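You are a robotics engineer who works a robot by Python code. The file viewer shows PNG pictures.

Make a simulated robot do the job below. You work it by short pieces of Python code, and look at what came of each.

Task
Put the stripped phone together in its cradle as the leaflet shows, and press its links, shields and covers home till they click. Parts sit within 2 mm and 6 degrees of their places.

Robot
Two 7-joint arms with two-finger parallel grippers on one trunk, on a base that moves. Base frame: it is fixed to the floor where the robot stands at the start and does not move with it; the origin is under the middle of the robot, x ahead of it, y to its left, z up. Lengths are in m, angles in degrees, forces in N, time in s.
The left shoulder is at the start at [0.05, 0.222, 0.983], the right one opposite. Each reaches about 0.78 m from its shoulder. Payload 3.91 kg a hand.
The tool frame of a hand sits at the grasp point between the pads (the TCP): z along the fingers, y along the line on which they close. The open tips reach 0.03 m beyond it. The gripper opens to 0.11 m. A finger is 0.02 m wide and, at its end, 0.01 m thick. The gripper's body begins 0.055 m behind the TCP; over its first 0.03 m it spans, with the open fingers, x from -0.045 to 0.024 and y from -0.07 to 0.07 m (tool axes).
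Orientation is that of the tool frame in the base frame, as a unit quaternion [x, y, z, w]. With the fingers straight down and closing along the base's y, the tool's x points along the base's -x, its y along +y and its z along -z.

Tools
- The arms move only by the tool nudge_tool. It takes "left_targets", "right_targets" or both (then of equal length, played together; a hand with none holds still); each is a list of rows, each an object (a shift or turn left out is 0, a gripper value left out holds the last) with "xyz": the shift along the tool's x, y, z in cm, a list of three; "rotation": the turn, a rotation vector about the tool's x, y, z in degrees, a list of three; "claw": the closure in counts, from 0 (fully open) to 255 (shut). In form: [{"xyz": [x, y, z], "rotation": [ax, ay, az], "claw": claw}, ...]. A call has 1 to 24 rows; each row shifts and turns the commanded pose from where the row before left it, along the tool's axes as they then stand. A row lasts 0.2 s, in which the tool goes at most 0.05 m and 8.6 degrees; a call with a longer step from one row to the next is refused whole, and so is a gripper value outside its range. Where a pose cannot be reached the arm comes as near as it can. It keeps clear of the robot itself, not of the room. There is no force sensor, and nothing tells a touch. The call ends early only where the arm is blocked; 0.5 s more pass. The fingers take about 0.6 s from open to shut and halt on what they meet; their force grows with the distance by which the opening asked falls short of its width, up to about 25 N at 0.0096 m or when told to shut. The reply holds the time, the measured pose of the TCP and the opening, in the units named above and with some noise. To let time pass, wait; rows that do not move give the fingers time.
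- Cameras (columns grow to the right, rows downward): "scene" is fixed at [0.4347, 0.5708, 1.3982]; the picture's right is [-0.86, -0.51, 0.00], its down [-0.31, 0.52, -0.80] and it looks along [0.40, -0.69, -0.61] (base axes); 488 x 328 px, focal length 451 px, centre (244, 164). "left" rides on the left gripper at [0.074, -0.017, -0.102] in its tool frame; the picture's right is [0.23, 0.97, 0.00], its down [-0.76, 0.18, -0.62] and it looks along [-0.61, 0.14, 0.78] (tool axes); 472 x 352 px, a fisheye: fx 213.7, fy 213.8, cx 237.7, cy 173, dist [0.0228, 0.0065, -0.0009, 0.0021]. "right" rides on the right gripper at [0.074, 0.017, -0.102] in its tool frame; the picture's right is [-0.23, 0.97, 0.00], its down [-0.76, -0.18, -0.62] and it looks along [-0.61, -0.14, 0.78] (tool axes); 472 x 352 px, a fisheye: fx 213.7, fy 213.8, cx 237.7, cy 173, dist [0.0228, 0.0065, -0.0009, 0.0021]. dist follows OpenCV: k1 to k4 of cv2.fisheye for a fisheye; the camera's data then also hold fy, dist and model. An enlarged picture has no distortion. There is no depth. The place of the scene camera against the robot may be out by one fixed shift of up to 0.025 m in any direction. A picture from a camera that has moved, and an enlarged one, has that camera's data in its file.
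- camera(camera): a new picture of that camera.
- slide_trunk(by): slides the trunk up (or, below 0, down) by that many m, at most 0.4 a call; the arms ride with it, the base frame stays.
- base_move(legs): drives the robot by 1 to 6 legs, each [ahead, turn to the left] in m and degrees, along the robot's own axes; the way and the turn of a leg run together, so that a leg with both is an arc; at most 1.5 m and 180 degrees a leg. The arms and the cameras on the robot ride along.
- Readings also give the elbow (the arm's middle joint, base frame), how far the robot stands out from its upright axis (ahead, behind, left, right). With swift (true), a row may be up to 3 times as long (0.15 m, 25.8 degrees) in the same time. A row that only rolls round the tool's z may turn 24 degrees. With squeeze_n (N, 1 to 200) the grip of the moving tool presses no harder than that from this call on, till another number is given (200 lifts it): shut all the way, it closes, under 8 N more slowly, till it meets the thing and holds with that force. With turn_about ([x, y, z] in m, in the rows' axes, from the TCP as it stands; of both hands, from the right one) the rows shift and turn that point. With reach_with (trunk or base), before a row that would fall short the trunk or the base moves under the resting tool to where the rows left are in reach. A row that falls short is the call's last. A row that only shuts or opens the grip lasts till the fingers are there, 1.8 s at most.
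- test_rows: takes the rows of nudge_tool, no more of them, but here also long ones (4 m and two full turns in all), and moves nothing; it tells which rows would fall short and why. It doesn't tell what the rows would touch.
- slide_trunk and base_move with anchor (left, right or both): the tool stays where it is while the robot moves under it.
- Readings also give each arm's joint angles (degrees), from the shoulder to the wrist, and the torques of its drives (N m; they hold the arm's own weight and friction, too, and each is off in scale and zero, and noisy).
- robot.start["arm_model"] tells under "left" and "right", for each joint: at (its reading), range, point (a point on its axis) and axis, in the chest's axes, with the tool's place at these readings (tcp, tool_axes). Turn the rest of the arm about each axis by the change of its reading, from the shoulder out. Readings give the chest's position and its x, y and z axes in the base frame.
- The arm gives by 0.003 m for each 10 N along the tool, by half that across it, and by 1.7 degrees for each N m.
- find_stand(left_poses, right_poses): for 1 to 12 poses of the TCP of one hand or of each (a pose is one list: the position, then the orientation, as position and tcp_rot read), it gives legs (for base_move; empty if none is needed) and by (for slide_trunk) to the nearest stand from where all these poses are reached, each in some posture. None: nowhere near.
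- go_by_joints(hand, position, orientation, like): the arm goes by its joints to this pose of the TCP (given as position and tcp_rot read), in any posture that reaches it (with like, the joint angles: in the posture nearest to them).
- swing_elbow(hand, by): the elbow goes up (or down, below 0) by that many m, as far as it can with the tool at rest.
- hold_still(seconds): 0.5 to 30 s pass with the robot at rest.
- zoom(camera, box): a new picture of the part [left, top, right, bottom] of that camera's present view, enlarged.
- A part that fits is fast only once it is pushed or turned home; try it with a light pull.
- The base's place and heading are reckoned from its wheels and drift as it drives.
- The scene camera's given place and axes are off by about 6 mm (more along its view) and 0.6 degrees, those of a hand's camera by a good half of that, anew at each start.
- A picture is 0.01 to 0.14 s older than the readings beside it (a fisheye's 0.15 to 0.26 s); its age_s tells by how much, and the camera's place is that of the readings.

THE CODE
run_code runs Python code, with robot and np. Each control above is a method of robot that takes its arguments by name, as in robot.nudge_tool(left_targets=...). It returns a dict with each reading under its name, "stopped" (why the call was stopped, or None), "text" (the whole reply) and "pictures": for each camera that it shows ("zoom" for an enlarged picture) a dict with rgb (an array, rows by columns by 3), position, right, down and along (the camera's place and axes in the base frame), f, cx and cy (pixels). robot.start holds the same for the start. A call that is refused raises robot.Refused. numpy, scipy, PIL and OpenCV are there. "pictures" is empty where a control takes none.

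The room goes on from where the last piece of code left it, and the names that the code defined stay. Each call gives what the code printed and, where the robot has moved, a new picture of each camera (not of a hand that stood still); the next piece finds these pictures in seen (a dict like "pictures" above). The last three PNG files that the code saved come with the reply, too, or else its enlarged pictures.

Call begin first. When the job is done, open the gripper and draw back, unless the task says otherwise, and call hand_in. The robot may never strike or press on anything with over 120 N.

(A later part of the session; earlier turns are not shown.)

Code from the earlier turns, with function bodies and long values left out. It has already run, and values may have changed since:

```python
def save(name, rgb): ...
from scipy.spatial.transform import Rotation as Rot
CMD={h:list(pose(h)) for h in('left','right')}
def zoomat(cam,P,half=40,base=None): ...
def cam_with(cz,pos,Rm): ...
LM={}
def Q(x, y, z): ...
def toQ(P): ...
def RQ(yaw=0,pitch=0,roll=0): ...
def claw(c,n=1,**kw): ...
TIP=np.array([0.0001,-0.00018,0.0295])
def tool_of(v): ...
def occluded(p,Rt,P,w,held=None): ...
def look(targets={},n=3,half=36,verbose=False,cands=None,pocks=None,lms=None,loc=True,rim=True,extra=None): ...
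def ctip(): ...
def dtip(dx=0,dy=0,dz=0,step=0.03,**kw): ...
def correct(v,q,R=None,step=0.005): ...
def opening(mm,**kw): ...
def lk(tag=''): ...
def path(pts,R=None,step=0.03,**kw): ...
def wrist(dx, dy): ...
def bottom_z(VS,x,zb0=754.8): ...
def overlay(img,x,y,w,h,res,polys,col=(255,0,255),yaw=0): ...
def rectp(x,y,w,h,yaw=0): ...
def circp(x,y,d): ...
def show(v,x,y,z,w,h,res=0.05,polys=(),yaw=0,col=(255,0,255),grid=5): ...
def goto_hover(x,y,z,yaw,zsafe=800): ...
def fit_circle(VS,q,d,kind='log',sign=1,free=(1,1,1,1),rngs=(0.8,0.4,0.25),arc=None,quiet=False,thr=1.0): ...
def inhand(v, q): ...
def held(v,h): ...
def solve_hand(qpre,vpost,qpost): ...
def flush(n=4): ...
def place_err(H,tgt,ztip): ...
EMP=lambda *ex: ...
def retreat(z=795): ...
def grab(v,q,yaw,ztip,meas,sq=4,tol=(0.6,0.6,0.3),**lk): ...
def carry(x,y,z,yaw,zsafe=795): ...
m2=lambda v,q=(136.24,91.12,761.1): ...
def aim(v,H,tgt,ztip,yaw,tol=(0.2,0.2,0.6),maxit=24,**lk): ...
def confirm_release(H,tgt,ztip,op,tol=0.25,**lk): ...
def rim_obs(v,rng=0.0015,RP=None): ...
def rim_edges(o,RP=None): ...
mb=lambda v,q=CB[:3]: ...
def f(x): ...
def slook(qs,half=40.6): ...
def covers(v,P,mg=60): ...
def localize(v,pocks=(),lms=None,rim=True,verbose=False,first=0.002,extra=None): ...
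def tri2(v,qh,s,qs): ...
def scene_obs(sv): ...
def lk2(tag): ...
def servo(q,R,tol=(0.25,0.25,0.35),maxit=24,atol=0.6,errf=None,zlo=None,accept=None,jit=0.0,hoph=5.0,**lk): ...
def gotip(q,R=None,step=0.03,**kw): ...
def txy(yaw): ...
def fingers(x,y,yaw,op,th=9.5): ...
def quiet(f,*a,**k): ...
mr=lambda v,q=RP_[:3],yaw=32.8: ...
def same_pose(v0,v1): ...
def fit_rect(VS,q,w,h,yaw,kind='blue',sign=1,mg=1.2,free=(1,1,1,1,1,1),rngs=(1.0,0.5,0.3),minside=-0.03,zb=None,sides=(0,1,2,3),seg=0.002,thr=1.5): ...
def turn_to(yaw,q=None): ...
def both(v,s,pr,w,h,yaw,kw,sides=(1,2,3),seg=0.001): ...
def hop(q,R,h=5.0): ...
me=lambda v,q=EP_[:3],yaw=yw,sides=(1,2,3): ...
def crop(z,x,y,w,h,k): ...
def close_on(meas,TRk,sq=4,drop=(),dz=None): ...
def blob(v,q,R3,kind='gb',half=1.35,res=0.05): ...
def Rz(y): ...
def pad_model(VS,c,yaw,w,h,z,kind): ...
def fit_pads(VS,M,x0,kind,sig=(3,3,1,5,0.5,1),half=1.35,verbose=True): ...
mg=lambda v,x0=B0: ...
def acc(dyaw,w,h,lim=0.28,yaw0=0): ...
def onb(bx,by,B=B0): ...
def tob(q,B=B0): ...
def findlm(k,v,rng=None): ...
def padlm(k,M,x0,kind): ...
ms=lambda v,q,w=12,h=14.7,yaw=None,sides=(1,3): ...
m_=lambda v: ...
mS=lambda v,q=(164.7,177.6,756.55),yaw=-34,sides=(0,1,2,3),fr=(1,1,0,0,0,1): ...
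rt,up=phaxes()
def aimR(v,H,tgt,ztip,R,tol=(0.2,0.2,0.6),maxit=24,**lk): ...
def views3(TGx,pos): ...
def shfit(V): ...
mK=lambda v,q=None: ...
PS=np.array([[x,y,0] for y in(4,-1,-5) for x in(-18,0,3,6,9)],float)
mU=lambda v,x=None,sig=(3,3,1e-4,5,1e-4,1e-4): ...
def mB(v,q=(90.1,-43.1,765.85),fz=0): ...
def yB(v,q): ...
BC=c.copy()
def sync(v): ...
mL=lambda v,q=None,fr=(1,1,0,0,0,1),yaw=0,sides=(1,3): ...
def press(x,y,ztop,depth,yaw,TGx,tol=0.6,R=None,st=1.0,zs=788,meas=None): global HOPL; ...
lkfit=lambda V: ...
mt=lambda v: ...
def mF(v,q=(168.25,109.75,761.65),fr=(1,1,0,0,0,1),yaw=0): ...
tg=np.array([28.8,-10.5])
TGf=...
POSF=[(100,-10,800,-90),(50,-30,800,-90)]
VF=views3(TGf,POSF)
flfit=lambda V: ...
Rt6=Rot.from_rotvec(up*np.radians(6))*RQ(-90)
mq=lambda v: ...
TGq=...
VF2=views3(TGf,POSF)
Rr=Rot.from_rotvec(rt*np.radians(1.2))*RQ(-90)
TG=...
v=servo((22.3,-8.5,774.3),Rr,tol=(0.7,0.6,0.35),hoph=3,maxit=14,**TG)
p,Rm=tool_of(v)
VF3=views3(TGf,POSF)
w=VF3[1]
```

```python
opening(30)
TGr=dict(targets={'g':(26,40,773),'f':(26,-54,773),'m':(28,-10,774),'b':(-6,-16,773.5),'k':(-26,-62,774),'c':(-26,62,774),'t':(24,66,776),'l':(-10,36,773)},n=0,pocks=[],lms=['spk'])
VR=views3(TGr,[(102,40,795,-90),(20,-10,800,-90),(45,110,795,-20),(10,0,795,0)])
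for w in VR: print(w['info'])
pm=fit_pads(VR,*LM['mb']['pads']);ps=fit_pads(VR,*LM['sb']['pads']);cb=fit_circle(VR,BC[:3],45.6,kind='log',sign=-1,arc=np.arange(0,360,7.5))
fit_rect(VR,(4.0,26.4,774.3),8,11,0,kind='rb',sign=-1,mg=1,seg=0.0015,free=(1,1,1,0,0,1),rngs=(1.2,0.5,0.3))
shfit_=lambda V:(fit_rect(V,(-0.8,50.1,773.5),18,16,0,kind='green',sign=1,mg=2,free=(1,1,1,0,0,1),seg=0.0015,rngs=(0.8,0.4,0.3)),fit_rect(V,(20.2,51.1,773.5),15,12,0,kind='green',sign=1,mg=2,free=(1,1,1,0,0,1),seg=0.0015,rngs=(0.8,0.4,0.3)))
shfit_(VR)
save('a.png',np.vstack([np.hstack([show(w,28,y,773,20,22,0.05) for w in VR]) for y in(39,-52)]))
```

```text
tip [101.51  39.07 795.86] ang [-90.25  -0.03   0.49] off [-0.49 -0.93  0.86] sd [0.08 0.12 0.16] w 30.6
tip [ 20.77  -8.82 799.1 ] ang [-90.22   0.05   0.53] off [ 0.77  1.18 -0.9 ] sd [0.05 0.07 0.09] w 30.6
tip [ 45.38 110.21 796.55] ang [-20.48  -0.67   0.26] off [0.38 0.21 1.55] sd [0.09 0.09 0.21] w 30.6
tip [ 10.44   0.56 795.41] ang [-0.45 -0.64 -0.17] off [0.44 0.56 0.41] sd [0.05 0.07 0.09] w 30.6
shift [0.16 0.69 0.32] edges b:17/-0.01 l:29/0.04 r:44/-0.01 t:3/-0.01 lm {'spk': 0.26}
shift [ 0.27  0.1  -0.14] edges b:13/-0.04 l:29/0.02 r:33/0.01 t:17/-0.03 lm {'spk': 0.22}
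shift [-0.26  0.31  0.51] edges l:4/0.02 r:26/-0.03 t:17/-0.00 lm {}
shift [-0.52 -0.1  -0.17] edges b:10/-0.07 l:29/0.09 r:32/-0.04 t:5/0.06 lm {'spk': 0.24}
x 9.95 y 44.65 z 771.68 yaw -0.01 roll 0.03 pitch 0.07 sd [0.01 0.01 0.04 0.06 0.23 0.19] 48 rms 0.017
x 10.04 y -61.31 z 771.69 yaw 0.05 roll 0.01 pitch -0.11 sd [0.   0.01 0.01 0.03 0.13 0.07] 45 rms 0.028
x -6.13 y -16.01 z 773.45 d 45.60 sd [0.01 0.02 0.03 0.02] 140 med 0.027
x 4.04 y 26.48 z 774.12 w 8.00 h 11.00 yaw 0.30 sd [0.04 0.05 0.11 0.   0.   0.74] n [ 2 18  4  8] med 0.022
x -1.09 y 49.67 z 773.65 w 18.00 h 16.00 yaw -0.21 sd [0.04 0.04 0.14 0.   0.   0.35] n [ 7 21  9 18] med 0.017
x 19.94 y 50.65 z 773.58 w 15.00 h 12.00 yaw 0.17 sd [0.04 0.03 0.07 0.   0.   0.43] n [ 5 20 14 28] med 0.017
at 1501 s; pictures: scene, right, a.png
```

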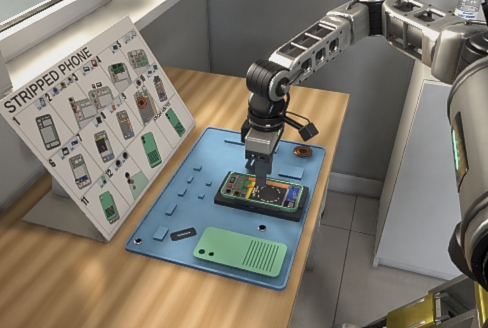

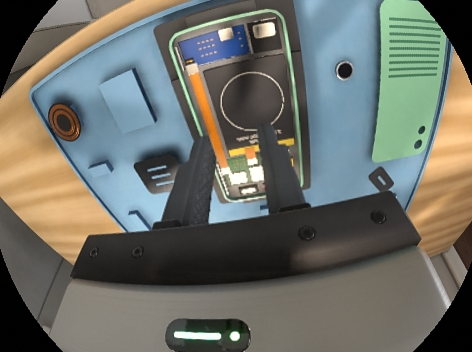

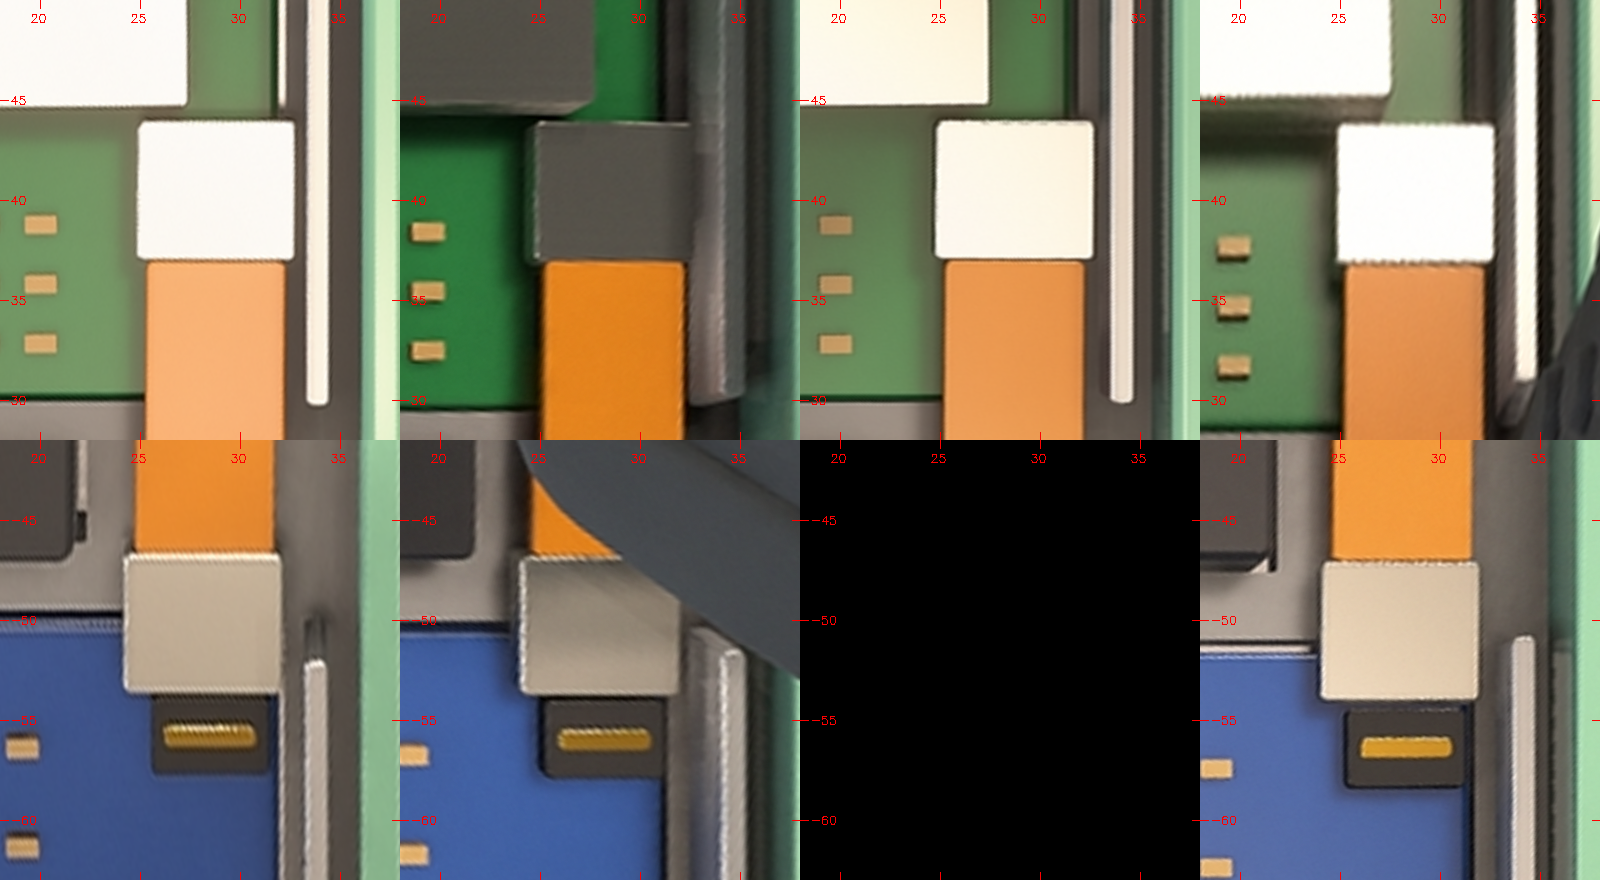

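```python
def relm(V):
    pm=fit_pads(V,*LM['mb']['pads']);ps=fit_pads(V,*LM['sb']['pads']);cb=fit_circle(V,toQ(LM['bc']['P']),45.6,kind='log',sign=-1,arc=np.arange(0,360,7.5),free=(1,1,1,0))
    x0,kw=LM['spk']['rect']; k=fit_rect(V,x0[:3],*x0[3:],free=(1,1,1,0,0,1),minside=-9,rngs=(1.0,0.5,0.3),**kw)
    padlm('mb',LM['mb']['pads'][0],np.r_[pm[:4],0,0],'gb'); padlm('sb',PS,np.r_[ps[:4],0,0],'bb'); LM['bc']['P']=Q(*cb[:3]); LM['spk']=dict(P=Q(*k[:3]),rect=(k,kw))
for w in VR: localize(w,pocks=[],lms=[])
relm(VR)
claw(255,squeeze_n=20)
Rs=Rot.from_rotvec(rt*np.radians(-15))*RQ(-90)
TGq=dict(targets={'m':(28,-5,774),'f':(24,-50,775),'b':(-6,-16,773.5),'k':(-26,-62,774),'c':(-26,62,774),'l':(-10,36,775)},n=0,pocks=[],lms=['bc','spk','sb','mb'])
gotip((22,30.8,795),Rs,step=0.012); flush(1); v=look(verbose=True,**TGq); sync(v)
gotip((22,30.8,779),step=0.004); HOPL=0.5
v=servo((22,30.8,777.5),Rs,tol=(0.6,0.7,0.8),atol=1.2,maxit=10,hoph=3,**TGq)
ims=[];ims2=[]
for i in range(5):
    dtip(dz=-1,step=0.002); v=look(**TGq); s=slook([(28,-48,775)])
    ims.append(show(v,28,-48,772.3,26,26,0.08)); ims2.append(show(s,28,-48,772.3,26,26,0.08))
    if (v['tip']-v['ctip'])[2]-(0 if i==0 else o0)>1.3 and i>0: break
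    if i==0: o0=(v['tip']-v['ctip'])[2]
save('a.png',np.vstack([np.hstack(ims),np.hstack(ims2)]))
```

```text
x 9.96 y 44.65 z 771.70 yaw -0.02 roll 0.03 pitch 0.07 sd [0.01 0.01 0.04 0.06 0.23 0.18] 48 rms 0.016
x 10.03 y -61.28 z 771.72 yaw 0.05 roll 0.02 pitch -0.14 sd [0.   0.01 0.01 0.03 0.13 0.06] 45 rms 0.026
x -6.14 y -15.98 z 773.47 d 45.60 sd [0.01 0.02 0.03 0.  ] 140 med 0.027
x -24.03 y -64.71 z 773.72 w 14.02 h 9.07 yaw 0.04 sd [0.05 0.05 0.09 0.   0.   0.63] n [ 6  6 15 15] med 0.039
shift [-0.76 -0.27  0.06] edges b:17/0.02 l:29/-0.02 r:24/-0.03 t:8/0.03 lm {'bc': 0.04, 'spk': 0.04, 'sb': 0.04, 'mb': 0.02}
tip [ 22.95  32.59 796.14] ang [-90.51  -0.14 -14.67] off [0.95 1.79 1.14] sd [0.05 0.05 0.1 ] w 0.1
tip [ 20.81  30.36 779.28] ang [-90.56  -0.16 -14.66] off [-1.19 -0.44  0.28] sd [0.07 0.06 0.09] w 0.1
tip [ 22.15  31.05 776.89] ang [-90.47  -0.17 -14.66] off [-0.79 -0.06 -0.13] sd [0.06 0.06 0.09] w 0.1
  ok after 1 e [ 0.15  0.25 -0.61] a [0.09 0.37 0.47]
tip [ 22.21  30.95 775.79] ang [-90.54  -0.24 -14.69] off [-0.74 -0.15 -0.23] sd [0.07 0.06 0.09] w 0.1
tip [ 22.14  31.01 774.99] ang [-90.52  -0.27 -14.66] off [-0.8  -0.09 -0.03] sd [0.07 0.06 0.09] w 0.1
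tip [ 22.23  31.17 774.81] ang [-90.45  -0.19 -14.68] off [-0.71  0.07  0.79] sd [0.06 0.06 0.09] w 0.1
tip [ 22.28  31.19 774.52] ang [-90.46  -0.14 -14.62] off [-0.66  0.08  1.5 ] sd [0.06 0.06 0.09] w 0.1
at 1513 s; pictures: scene, right, a.png
```

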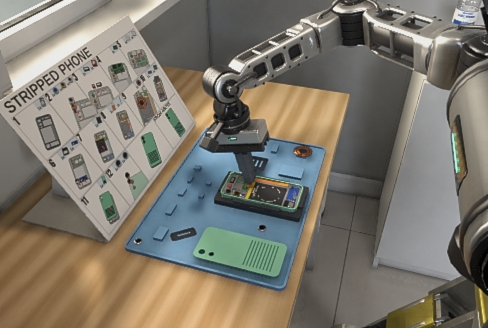

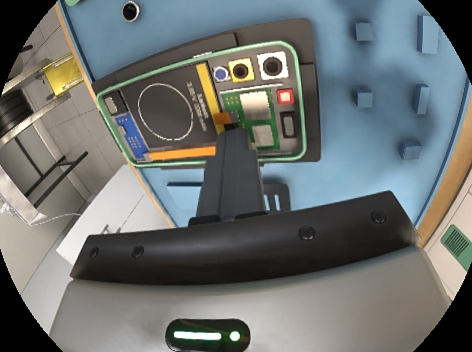

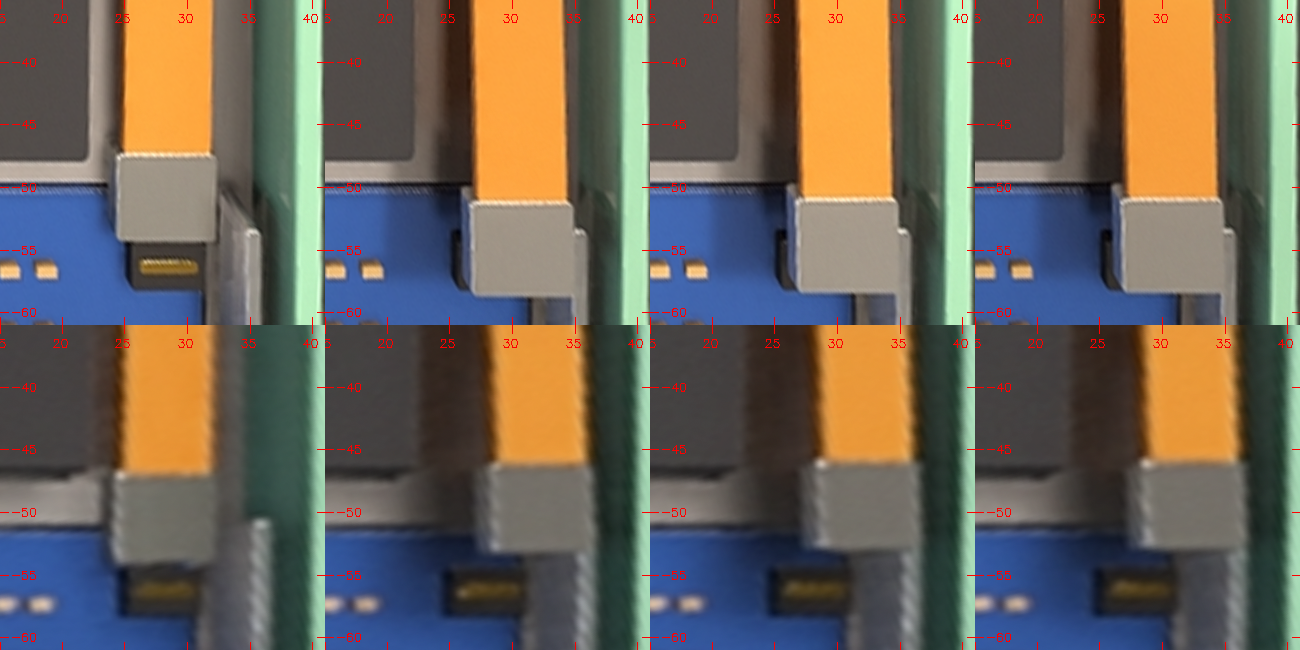

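```python
def twist(piv,deg):
    Rz_=Rot.from_rotvec([0,0,np.radians(deg)]); c=ctip(); o=v['tip']-v['ctip']; p=np.array([piv[0]-o[0],piv[1]-o[1],0])
    gotip(p+Rz(deg)@(c-p),Rz_*CMD['right'][1],step=0.002)
ims=[]
for i in range(3):
    twist((28.7,40.5),-1.2); v=look(**TGq); s=slook([(25,-48,775),(28,30,774)])
    ims.append(np.vstack([show(v,22,-48,776.6,32,26,0.08),show(s,22,-48,776.6,32,26,0.08)]))
save('a.png',np.hstack(ims))
```

```text
tip [ 22.13  31.34 774.38] ang [-91.52  -0.21 -14.57] off [-0.62  0.09  1.36] sd [0.07 0.06 0.09] w 0.1
tip [ 21.98  31.37 774.48] ang [-92.91  -0.23 -14.21] off [-0.58 -0.01  1.46] sd [0.07 0.07 0.09] w 0.1
tip [ 21.8   31.35 774.56] ang [-94.2    0.13 -14.44] off [-0.57 -0.17  1.54] sd [0.07 0.07 0.09] w 0.1
at 1516 s; pictures: scene, right, a.png
```

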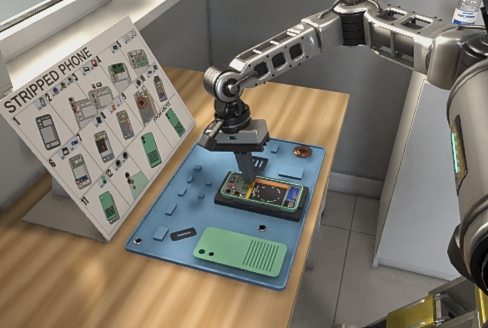

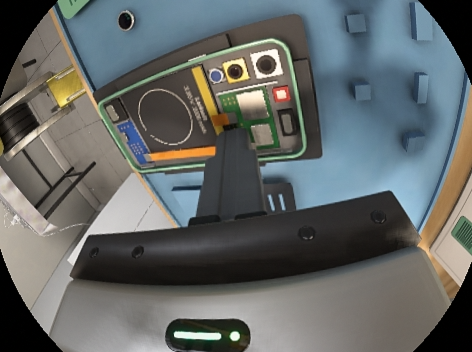

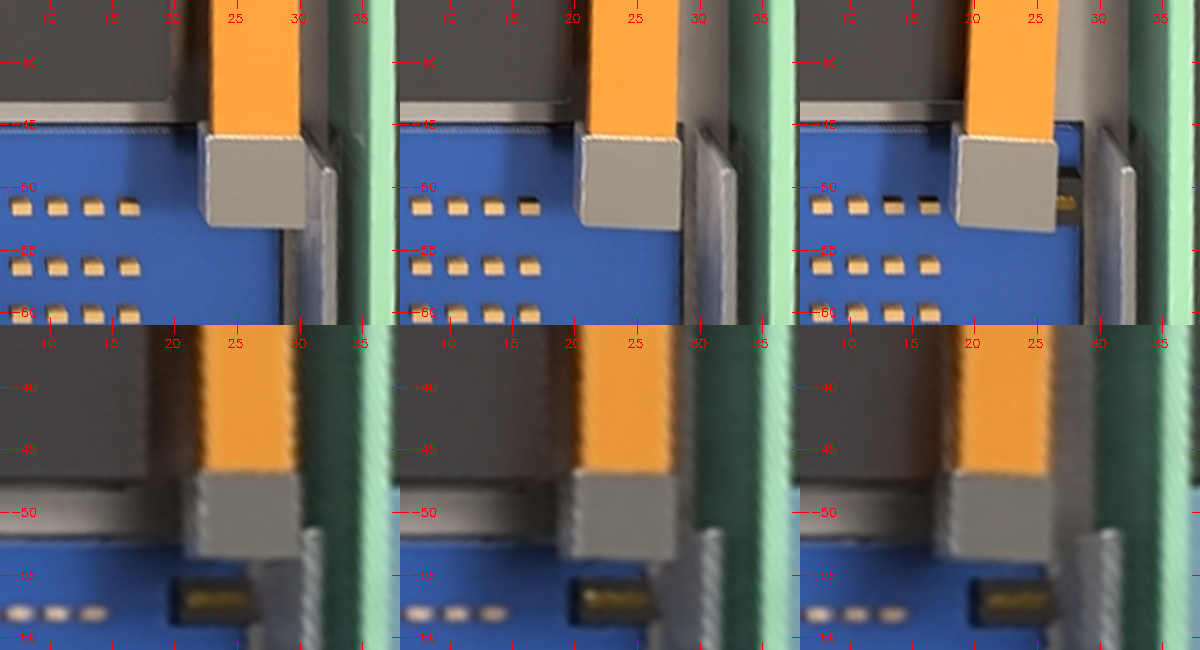

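```python
ims=[]
for i in range(3):
    twist((28.7,40.5),-1.0); v=look(**TGq); s=slook([(22,-40,775),(28,20,774)])
    ims.append(np.vstack([show(v,20,-10,775.5,100,26,0.1,yaw=90),show(s,20,-10,775.5,100,26,0.1,yaw=90)]))
save('a.png',np.vstack([ims[0][:260],ims[1][:260],ims[2]]))
```

```text
tip [ 21.67  31.42 774.66] ang [-94.98   0.08 -14.49] off [-0.54 -0.23  1.64] sd [0.07 0.07 0.09] w 0.1
tip [ 21.68  31.57 774.56] ang [-96.03   0.1  -14.26] off [-0.37 -0.21  1.54] sd [0.07 0.07 0.09] w 0.1
tip [ 21.38  31.85 774.64] ang [-96.97  -0.03 -14.71] off [-0.52 -0.05  1.62] sd [0.07 0.06 0.09] w 0.1
at 1519 s; pictures: scene, a.png
```

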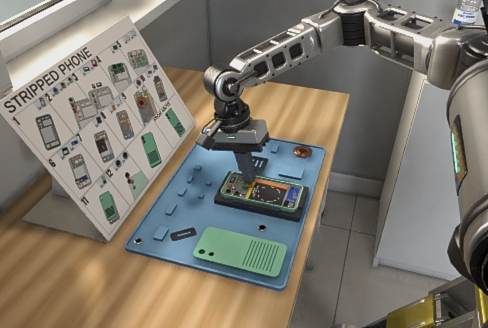

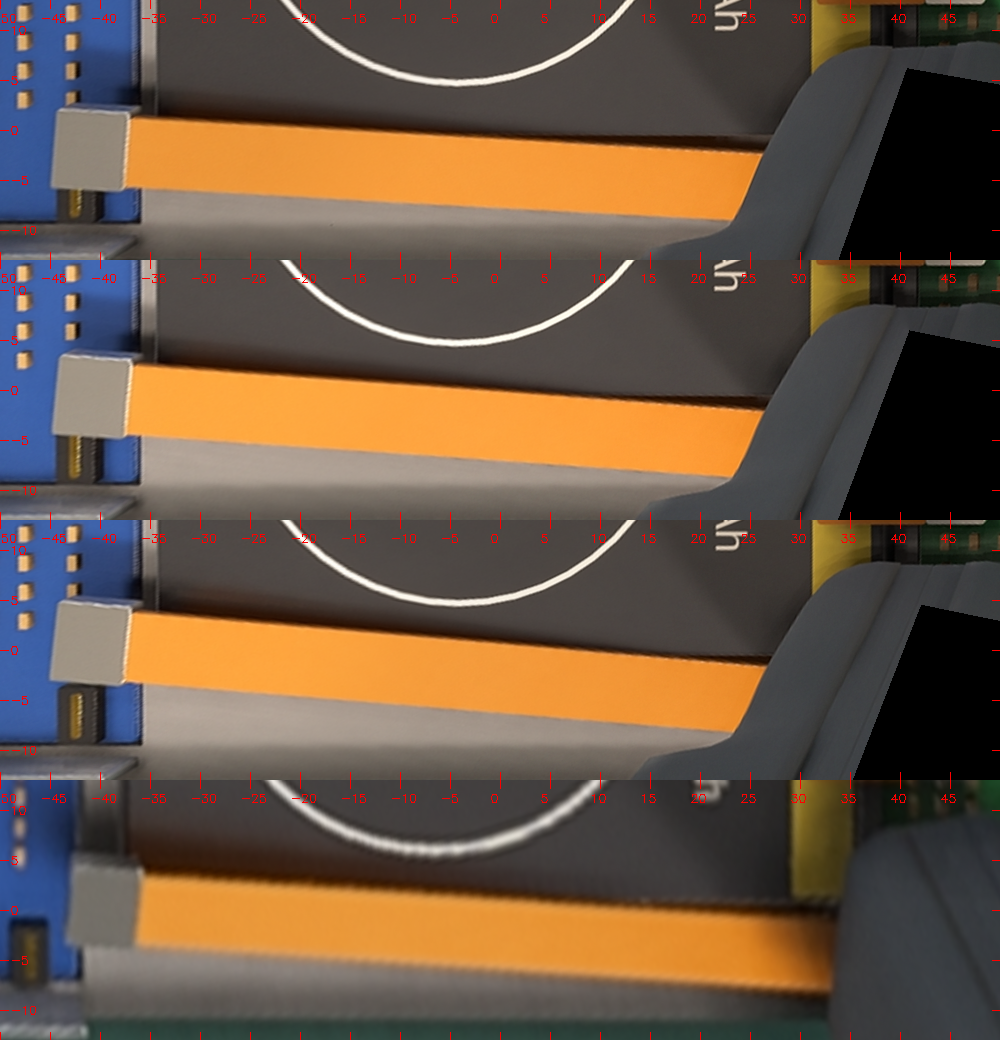

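```python
twist((28.7,40.5),-1.0); v=look(**TGq)
for i in range(4): dtip(dz=1,step=0.0005)
dtip(dz=8,step=0.003); gotip((*ctip()[:2],797),step=0.008)
VR=views3(TGr,[(97,-10,795,-90),(35,-15,797,-90)])
save('a.png',np.vstack([show(w,22,-6,773.8,120,34,0.08,yaw=90) for w in VR]))
```

```text
tip [ 21.19  32.   774.48] ang [-98.06   0.04 -14.52] off [-0.56 -0.03  1.46] sd [0.07 0.07 0.09] w 0.1
tip [ 97.11 -12.   793.62] ang [-90.55   0.02   0.53] off [ 0.11 -2.   -1.38] sd [0.07 0.12 0.15] w 0.1
tip [ 34.18 -15.88 795.9 ] ang [-90.48  -0.01   0.5 ] off [-0.82 -0.88 -1.1 ] sd [0.05 0.07 0.09] w 0.1
at 1529 s; pictures: scene, right, a.png
```

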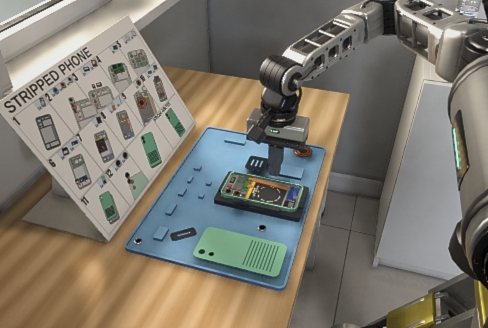

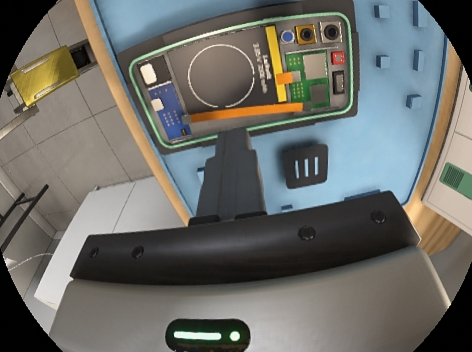

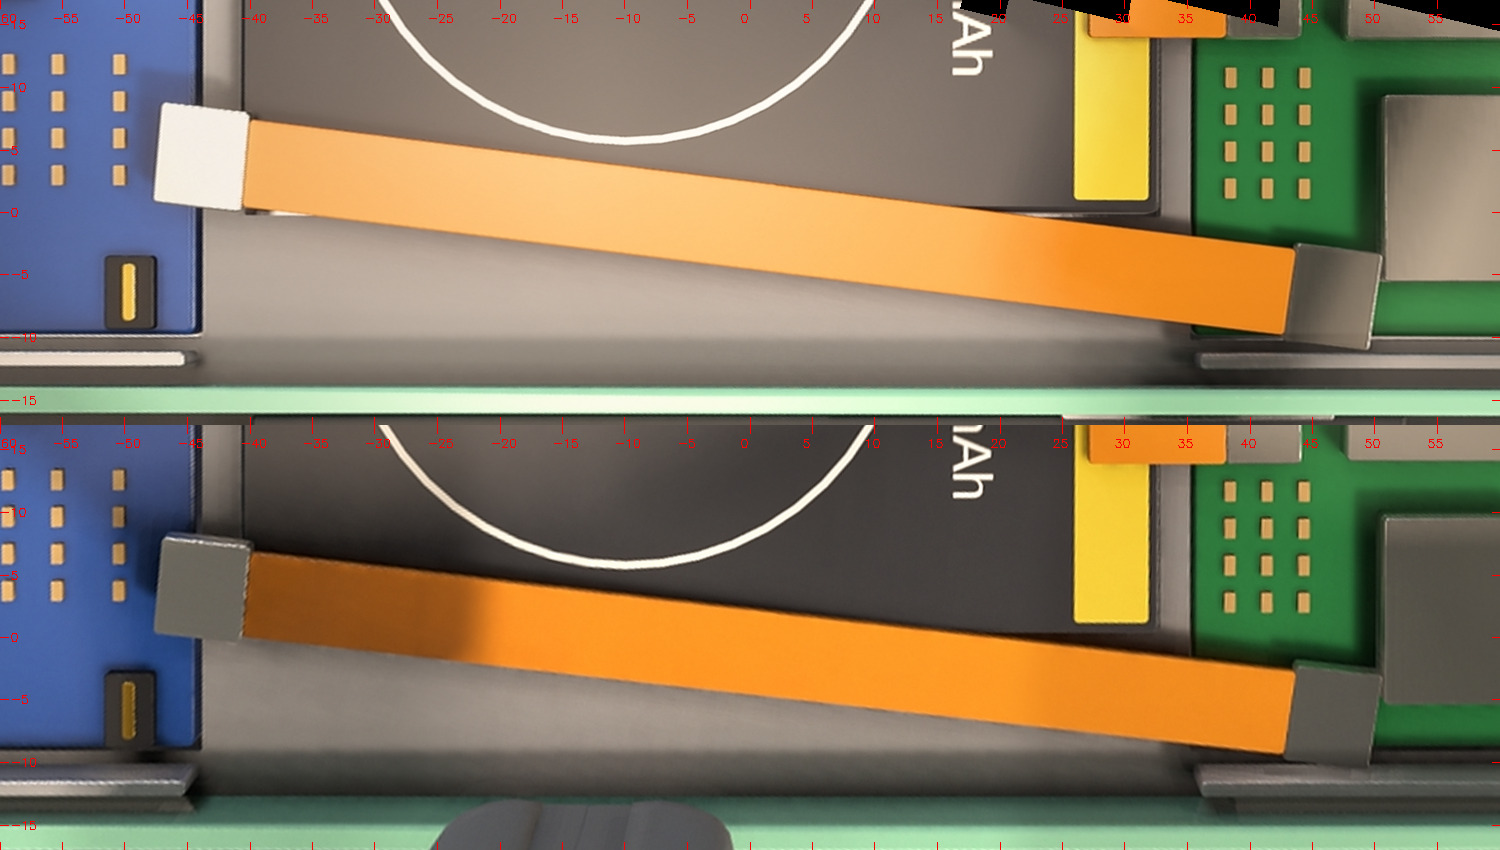

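```python
TGd=dict(targets={'m':(24,-5,774),'g':(26,36,773),'b':(-6,-16,773.5),'k':(-26,-62,774),'c':(-26,62,774),'t':(24,66,776)},n=0,pocks=[],lms=['spk','mb'])
Rd=RQ(-97)
gotip((12.5,-43,788),Rd,step=0.012); flush(1); v=look(verbose=True,**TGd); sync(v)
gotip((12.5,-43,779),step=0.003); HOPL=0.6
v=servo((12.5,-43,777.5),Rd,tol=(0.6,0.6,0.8),atol=0.5,maxit=14,hoph=3,**TGd); sync(v)
ims=[]
for i in range(6):
    dtip(dz=-1,step=0.001); v=look(**TGd); s=slook([(26,36,773)])
    ims.append(np.vstack([show(v,27,37,773.8,20,22,0.08),show(s,27,37,773.8,20,22,0.08)]))
    if (v['tip']-v['ctip'])[2]>1.6: break
save('a.png',np.hstack(ims))
```

```text
shift [ 0.18 -0.83 -0.15] edges b:6/-0.01 l:21/-0.00 r:33/0.04 t:17/-0.01 lm {'spk': 0.02, 'mb': 0.11}
tip [ 12.74 -43.69 786.02] ang [-97.3   -0.14   0.57] off [ 0.24 -0.69 -1.98] sd [0.05 0.05 0.09] w 0.1
tip [ 11.36 -41.92 779.78] ang [-97.28  -0.2    0.51] off [-1.14  1.08  0.78] sd [0.05 0.05 0.09] w 0.1
tip [ 12.99 -43.4  776.85] ang [-97.3    0.05  -0.15] off [-0.65  0.67  0.14] sd [0.05 0.05 0.08] w 0.1
  ok after 1 e [ 0.49 -0.4  -0.65] a [-0.03 -0.16  0.29]
tip [ 12.96 -43.41 776.84] ang [-97.28   0.05  -0.15] off [-0.03 -0.    0.99] sd [0.05 0.05 0.09] w 0.1
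tip [ 12.97 -43.48 775.68] ang [-97.27   0.03  -0.15] off [-0.01 -0.07  0.82] sd [0.05 0.05 0.09] w 0.1
tip [ 12.93 -43.5  774.94] ang [-97.32   0.11  -0.11] off [-0.06 -0.09  1.08] sd [0.05 0.05 0.08] w 0.1
tip [ 12.84 -43.49 774.94] ang [-97.34   0.08  -0.1 ] off [-0.15 -0.09  2.09] sd [0.05 0.05 0.08] w 0.1
at 1543 s; pictures: scene, right, a.png
```

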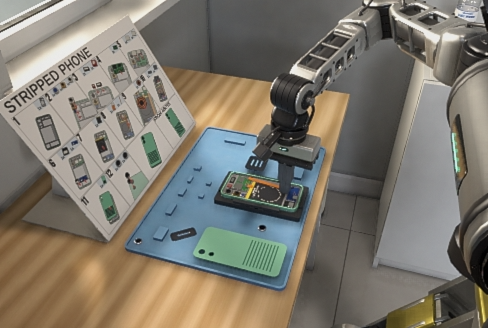

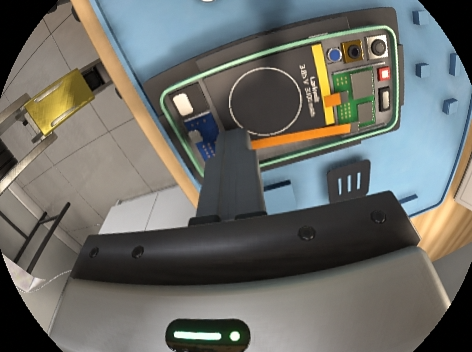

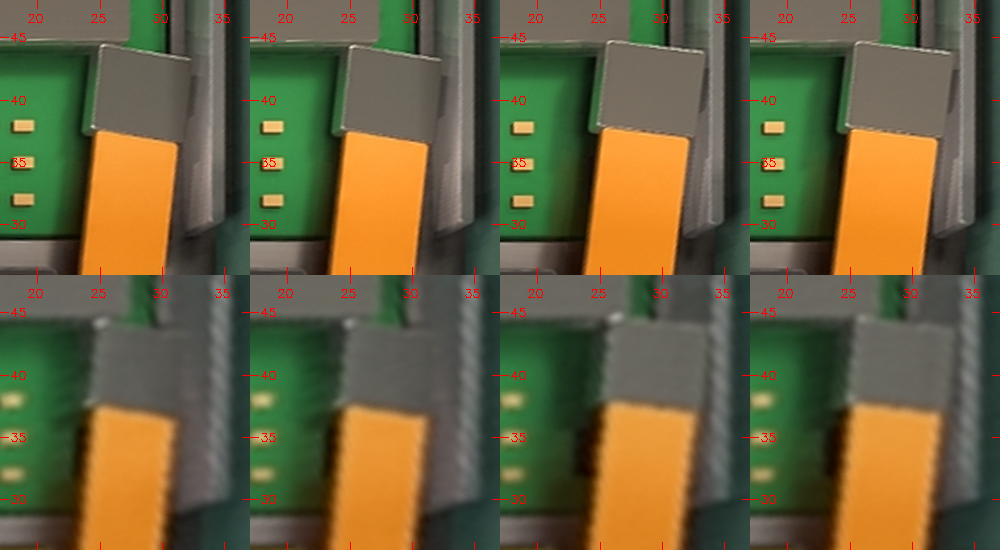

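```python
ims=[]
for i in range(3):
    dtip(dx=-0.1,dy=-1,step=0.0005); v=look(**TGd); s=slook([(26,36,773)])
    ims.append(np.vstack([show(v,27,37,773.8,20,22,0.08),show(s,27,37,773.8,20,22,0.08)]))
    if (v['tip']-v['ctip'])[2]<1.7: dtip(dz=-0.7,step=0.001)
save('a.png',np.hstack(ims))
```

```text
tip [ 12.95 -43.9  774.84] ang [-97.3    0.08   0.01] off [0.06 0.5  1.99] sd [0.05 0.05 0.08] w 0.1
tip [ 12.24 -45.36 774.97] ang [-97.28   0.01  -0.05] off [-0.55  0.05  2.11] sd [0.06 0.06 0.1 ] w 0.1
tip [ 12.36 -46.24 774.23] ang [-97.31   0.08  -0.05] off [-0.33  0.16  1.38] sd [0.05 0.05 0.09] w 0.1
at 1556 s; pictures: scene, right, a.png
```

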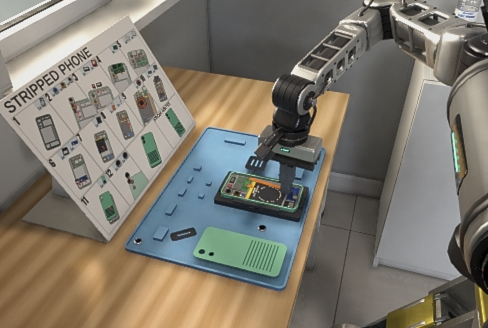

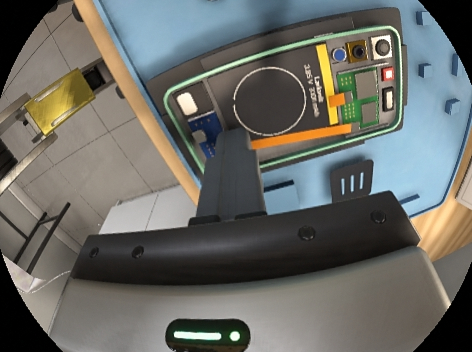

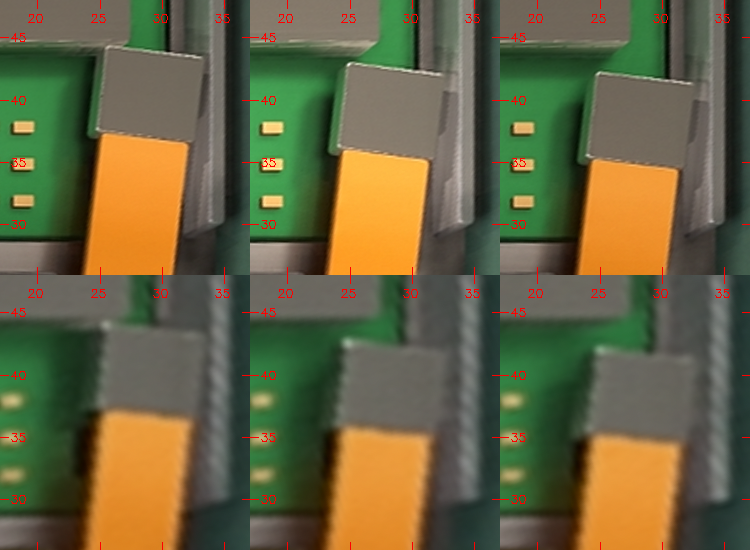

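```python
def mhead(v,g,z=773.9):
    # g = guess (x,y,yaw) of upper head centre; fit a 40 mm piece of ribbon next to it
    ey=np.array([-np.sin(np.radians(g[2])),np.cos(np.radians(g[2]))]); c=np.array(g[:2])-ey*(3.55+20)
    x,_=quiet(fit_rect,[v],(*c,z),7,40,g[2],kind='rb',sign=-1,mg=1.2,seg=0.0023,free=(1,1,0,0,0,1),minside=-9,rngs=(1.8,0.8,0.3),sides=(1,3))
    ey=np.array([-np.sin(np.radians(x[5])),np.cos(np.radians(x[5]))]); hc=x[:2]+ey*23.55
    print('   upper head',np.round(hc,2),'yaw %.2f'%x[5],'lower head',np.round(hc-ey*90.9,2)); return np.r_[hc,x[5]]
g=mhead(look(**TGd),(28.4,38.4,-7))
for i in range(5):
    d=np.array([28.5,35.0])-g[:2]
    if abs(d[1])<0.5: break
    d=d*min(1,1.0/np.linalg.norm(d))
    dtip(dx=d[0],dy=d[1],step=0.0005); v=look(**TGd); g=mhead(v,g+[d[0],d[1],0])
s=slook([(26,30,773),(20,-40,773)])
save('a.png',np.vstack([show(w,22,-6,773.9,120,34,0.08,yaw=90) for w in (v,s)]))
```

```text
tip [ 12.27 -46.36 774.11] ang [-97.33   0.03  -0.08] off [-0.42  0.05  1.96] sd [0.05 0.05 0.09] w 0.1
   upper head [28.11 38.25] yaw -7.03 lower head [ 16.98 -51.97]
tip [ 12.33 -47.07 774.07] ang [-97.24   0.     0.03] off [-0.48  0.33  1.91] sd [0.05 0.05 0.08] w 0.1
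   upper head [28.15 37.6 ] yaw -7.05 lower head [ 17.   -52.61]
tip [ 12.32 -47.59 774.17] ang [-97.21  -0.     0.03] off [-0.62  0.8   2.01] sd [0.05 0.05 0.08] w 0.1
   upper head [28.15 37.2 ] yaw -6.97 lower head [ 17.12 -53.02]
tip [ 12.73 -49.56 774.  ] ang [-97.27   0.13   0.06] off [-0.37 -0.18  1.84] sd [0.05 0.05 0.08] w 0.1
   upper head [28.83 35.41] yaw -7.13 lower head [ 17.54 -54.79]
at 1575 s; pictures: scene, right, a.png
```

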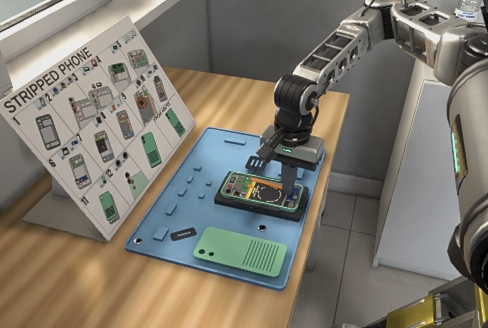

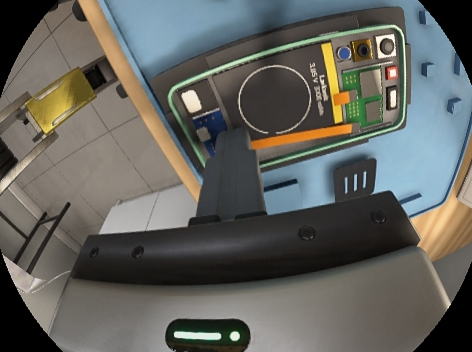

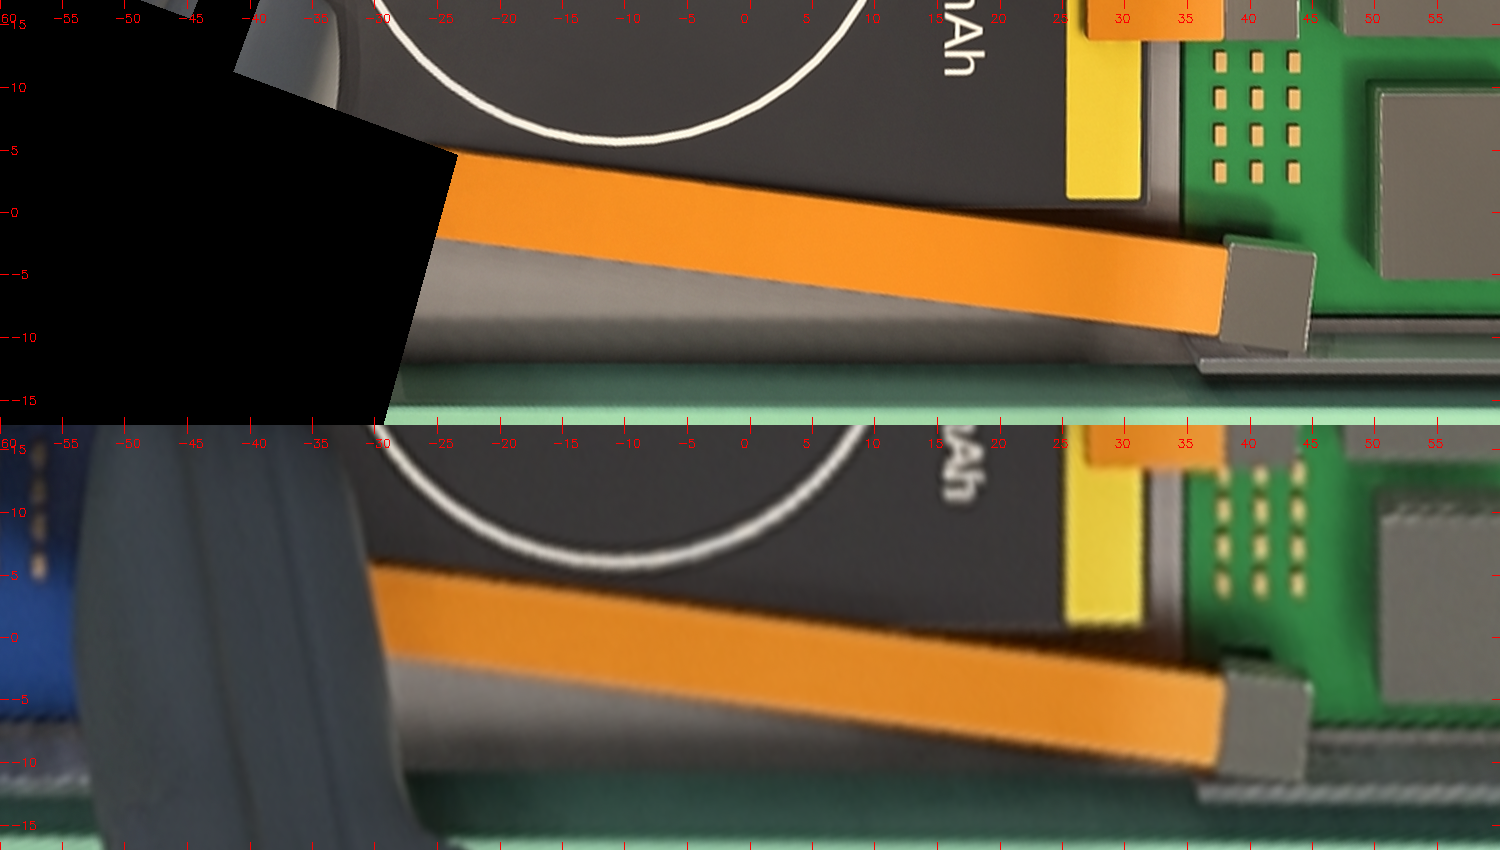

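```python
for i in range(5):
    twist(g[:2],1.0); v=look(**TGd); g=mhead(v,g+[0,0,1.0])
    d=np.array([28.4,35.0])-g[:2]
    if np.abs(d).max()>0.6: d=np.clip(d,-0.7,0.7); dtip(dx=d[0]*0.6,dy=d[1]*0.6,step=0.0005)
s=slook([(26,30,773),(20,-40,773)])
save('a.png',np.vstack([show(w,22,-6,773.9,120,34,0.08,yaw=90) for w in (v,s)]))
```

```text
tip [ 13.34 -49.96 774.19] ang [-96.19   0.07  -0.05] off [-1.24 -0.32  2.04] sd [0.05 0.05 0.09] w 0.1
   upper head [27.62 35.3 ] yaw -5.92 lower head [ 18.24 -55.12]
tip [ 15.74 -50.69 774.19] ang [-95.16   0.16  -0.06] off [-0.75 -0.64  2.04] sd [0.05 0.05 0.09] w 0.1
   upper head [28.6  34.86] yaw -5.07 lower head [ 20.56 -55.69]
tip [ 16.95 -51.17 774.15] ang [-94.11   0.16  -0.04] off [-1.04 -0.9   2.  ] sd [0.05 0.05 0.09] w 0.1
   upper head [28.41 34.69] yaw -4.15 lower head [ 21.83 -55.97]
tip [ 17.98 -51.16 774.13] ang [-93.04   0.3   -0.05] off [-1.5  -0.71  1.98] sd [0.05 0.05 0.09] w 0.1
   upper head [27.81 34.91] yaw -3.00 lower head [ 23.06 -55.87]
tip [ 20.35 -51.28 774.  ] ang [-92.2    0.12  -0.06] off [-0.64 -0.67  1.85] sd [0.05 0.05 0.09] w 0.1
   upper head [29.68 34.84] yaw -2.82 lower head [ 25.21 -55.95]
at 1586 s; pictures: scene, right, a.png
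```

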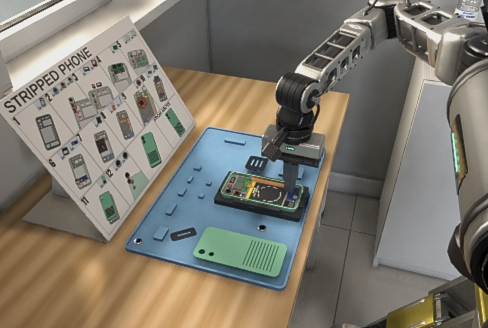

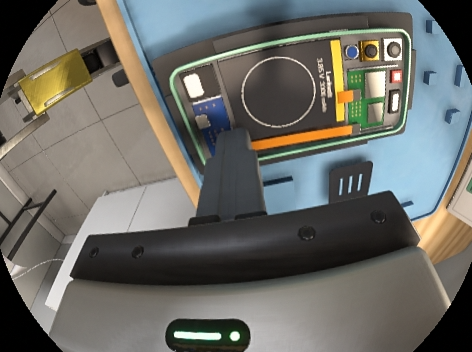

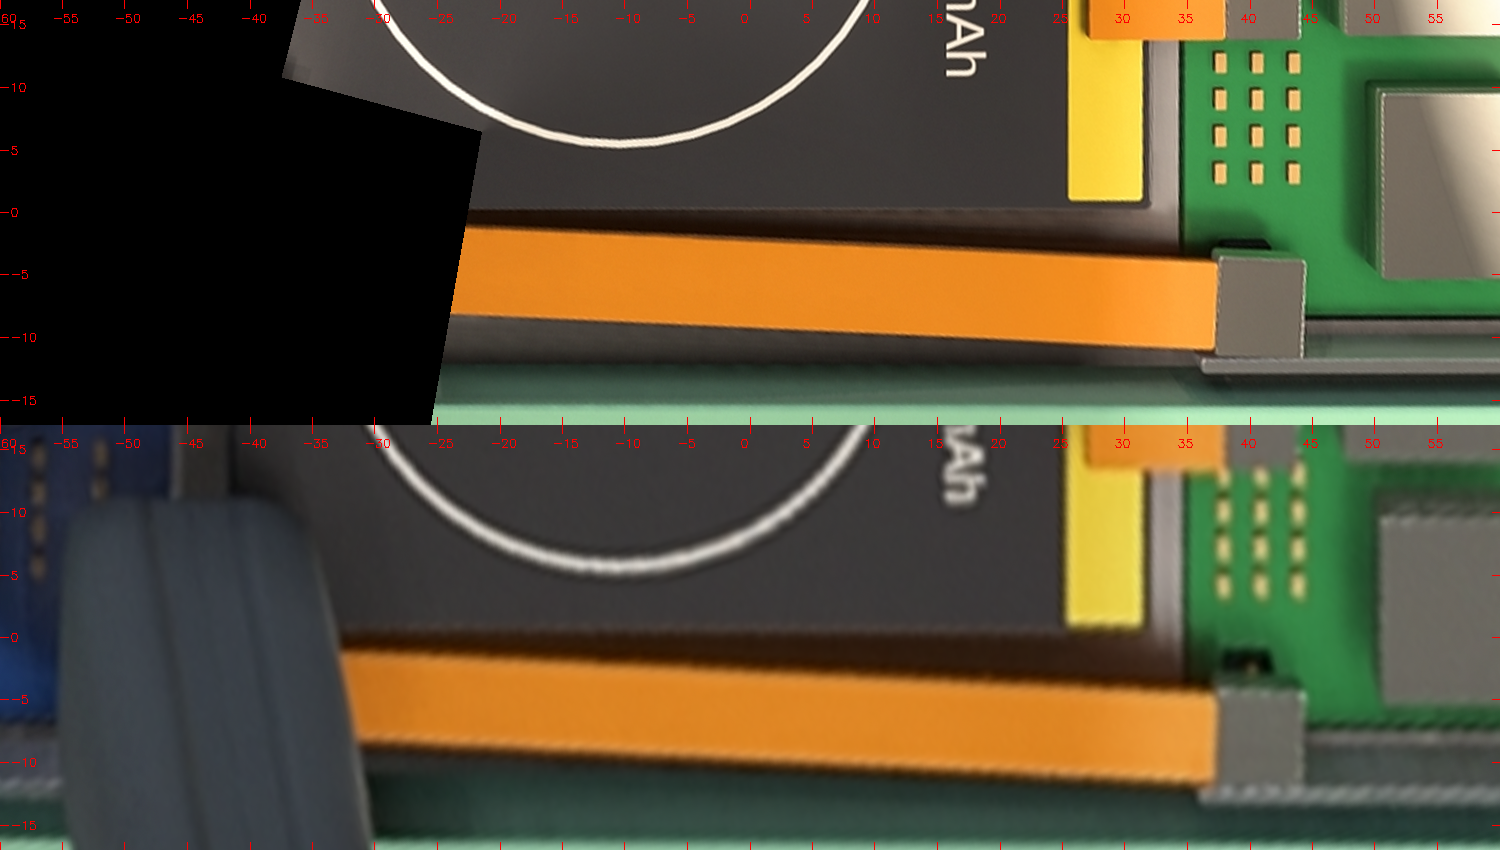

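```python
print(ctip(),v['tip'])
for i in range(4):
    if g[2]>-0.5 or v['tip'][0]>22.8: break
    twist(g[:2],min(0.9,-g[2])); v=look(**TGd); g=mhead(v,g+[0,0,0.8],773.75)
for i in range(3): dtip(dz=1,step=0.0005)
dtip(dz=8,step=0.003); gotip((*ctip()[:2],797),step=0.008)
TGr['lms']=[]
VR=views3(TGr,[(97,-10,795,-90),(35,-15,797,-90),(20,60,800,-30)])
relm(VR)
flfit=lambda V,g=(28.5,-10.5,0): fit_rect(V,(g[0],g[1],773.7),7,83.8,g[2],kind='rb',sign=-1,mg=1.2,seg=0.0023,free=(1,1,1,0,0,1),rngs=(1.5,0.5,0.3))
f0=flfit(VR)
save('a.png',np.vstack([show(w,24,-10,773.7,120,28,0.08,[rectp(28.5,35,8,7),rectp(28.5,-56,8,7)],yaw=90) for w in VR]))
```

```text
[ 20.5699 -50.512  772.1547] [ 20.3521 -51.2771 774.0007]
tip [ 21.08 -51.32 773.7 ] ang [-91.09   0.1   -0.12] off [-0.84 -0.67  1.55] sd [0.05 0.05 0.09] w 0.1
   upper head [29.89 34.99] yaw -1.86 lower head [ 26.94 -55.86]
tip [ 21.76 -51.3  773.76] ang [-90.09   0.17  -0.17] off [-1.51 -0.52  1.6 ] sd [0.05 0.05 0.09] w 0.1
   upper head [29.7  35.09] yaw -1.59 lower head [ 27.17 -55.78]
tip [ 22.67 -51.47 773.85] ang [-89.64   0.37  -0.15] off [-1.97 -0.57  1.69] sd [0.06 0.05 0.09] w 0.1
   upper head [29.68 35.08] yaw -1.60 lower head [ 27.14 -55.78]
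tip [ 23.19 -51.48 773.88] ang [-88.55   0.38  -0.  ] off [-2.81 -0.48  1.72] sd [0.06 0.05 0.1 ] w 0.1
   upper head [29.84 35.13] yaw -1.88 lower head [ 26.85 -55.73]
tip [ 96.76 -12.02 796.4 ] ang [-90.33  -0.23   0.56] off [-0.24 -2.02  1.4 ] sd [0.07 0.12 0.15] w 0.1
tip [ 35.17 -15.07 797.46] ang [-90.31  -0.2    0.53] off [ 0.17 -0.07  0.46] sd [0.06 0.07 0.09] w 0.1
tip [ 19.57  59.22 801.59] ang [-30.22  -0.4    0.08] off [-0.43 -0.78  1.59] sd [0.06 0.07 0.1 ] w 0.1
x 9.92 y 44.78 z 771.86 yaw -0.09 roll -0.11 pitch 0.19 sd [0.01 0.01 0.06 0.07 0.28 0.25] 36 rms 0.012
x 10.04 y -61.15 z 771.96 yaw 0.01 roll 0.16 pitch 0.06 sd [0.01 0.01 0.02 0.05 0.14 0.11] 44 rms 0.020
x -5.69 y -16.28 z 773.45 d 45.60 sd [0.02 0.02 0.08 0.  ] 96 med 0.017
x -23.98 y -64.55 z 774.11 w 14.02 h 9.07 yaw 0.07 sd [0.07 0.17 0.35 0.   0.   0.85] n [2 4 9 8] med 0.028
x 28.42 y -10.50 z 773.86 w 7.00 h 83.80 yaw -1.46 sd [0.02 0.05 0.06 0.   0.   0.04] n [ 35 105   6   6] med 0.014
at 1603 s; pictures: scene, right, a.png
```

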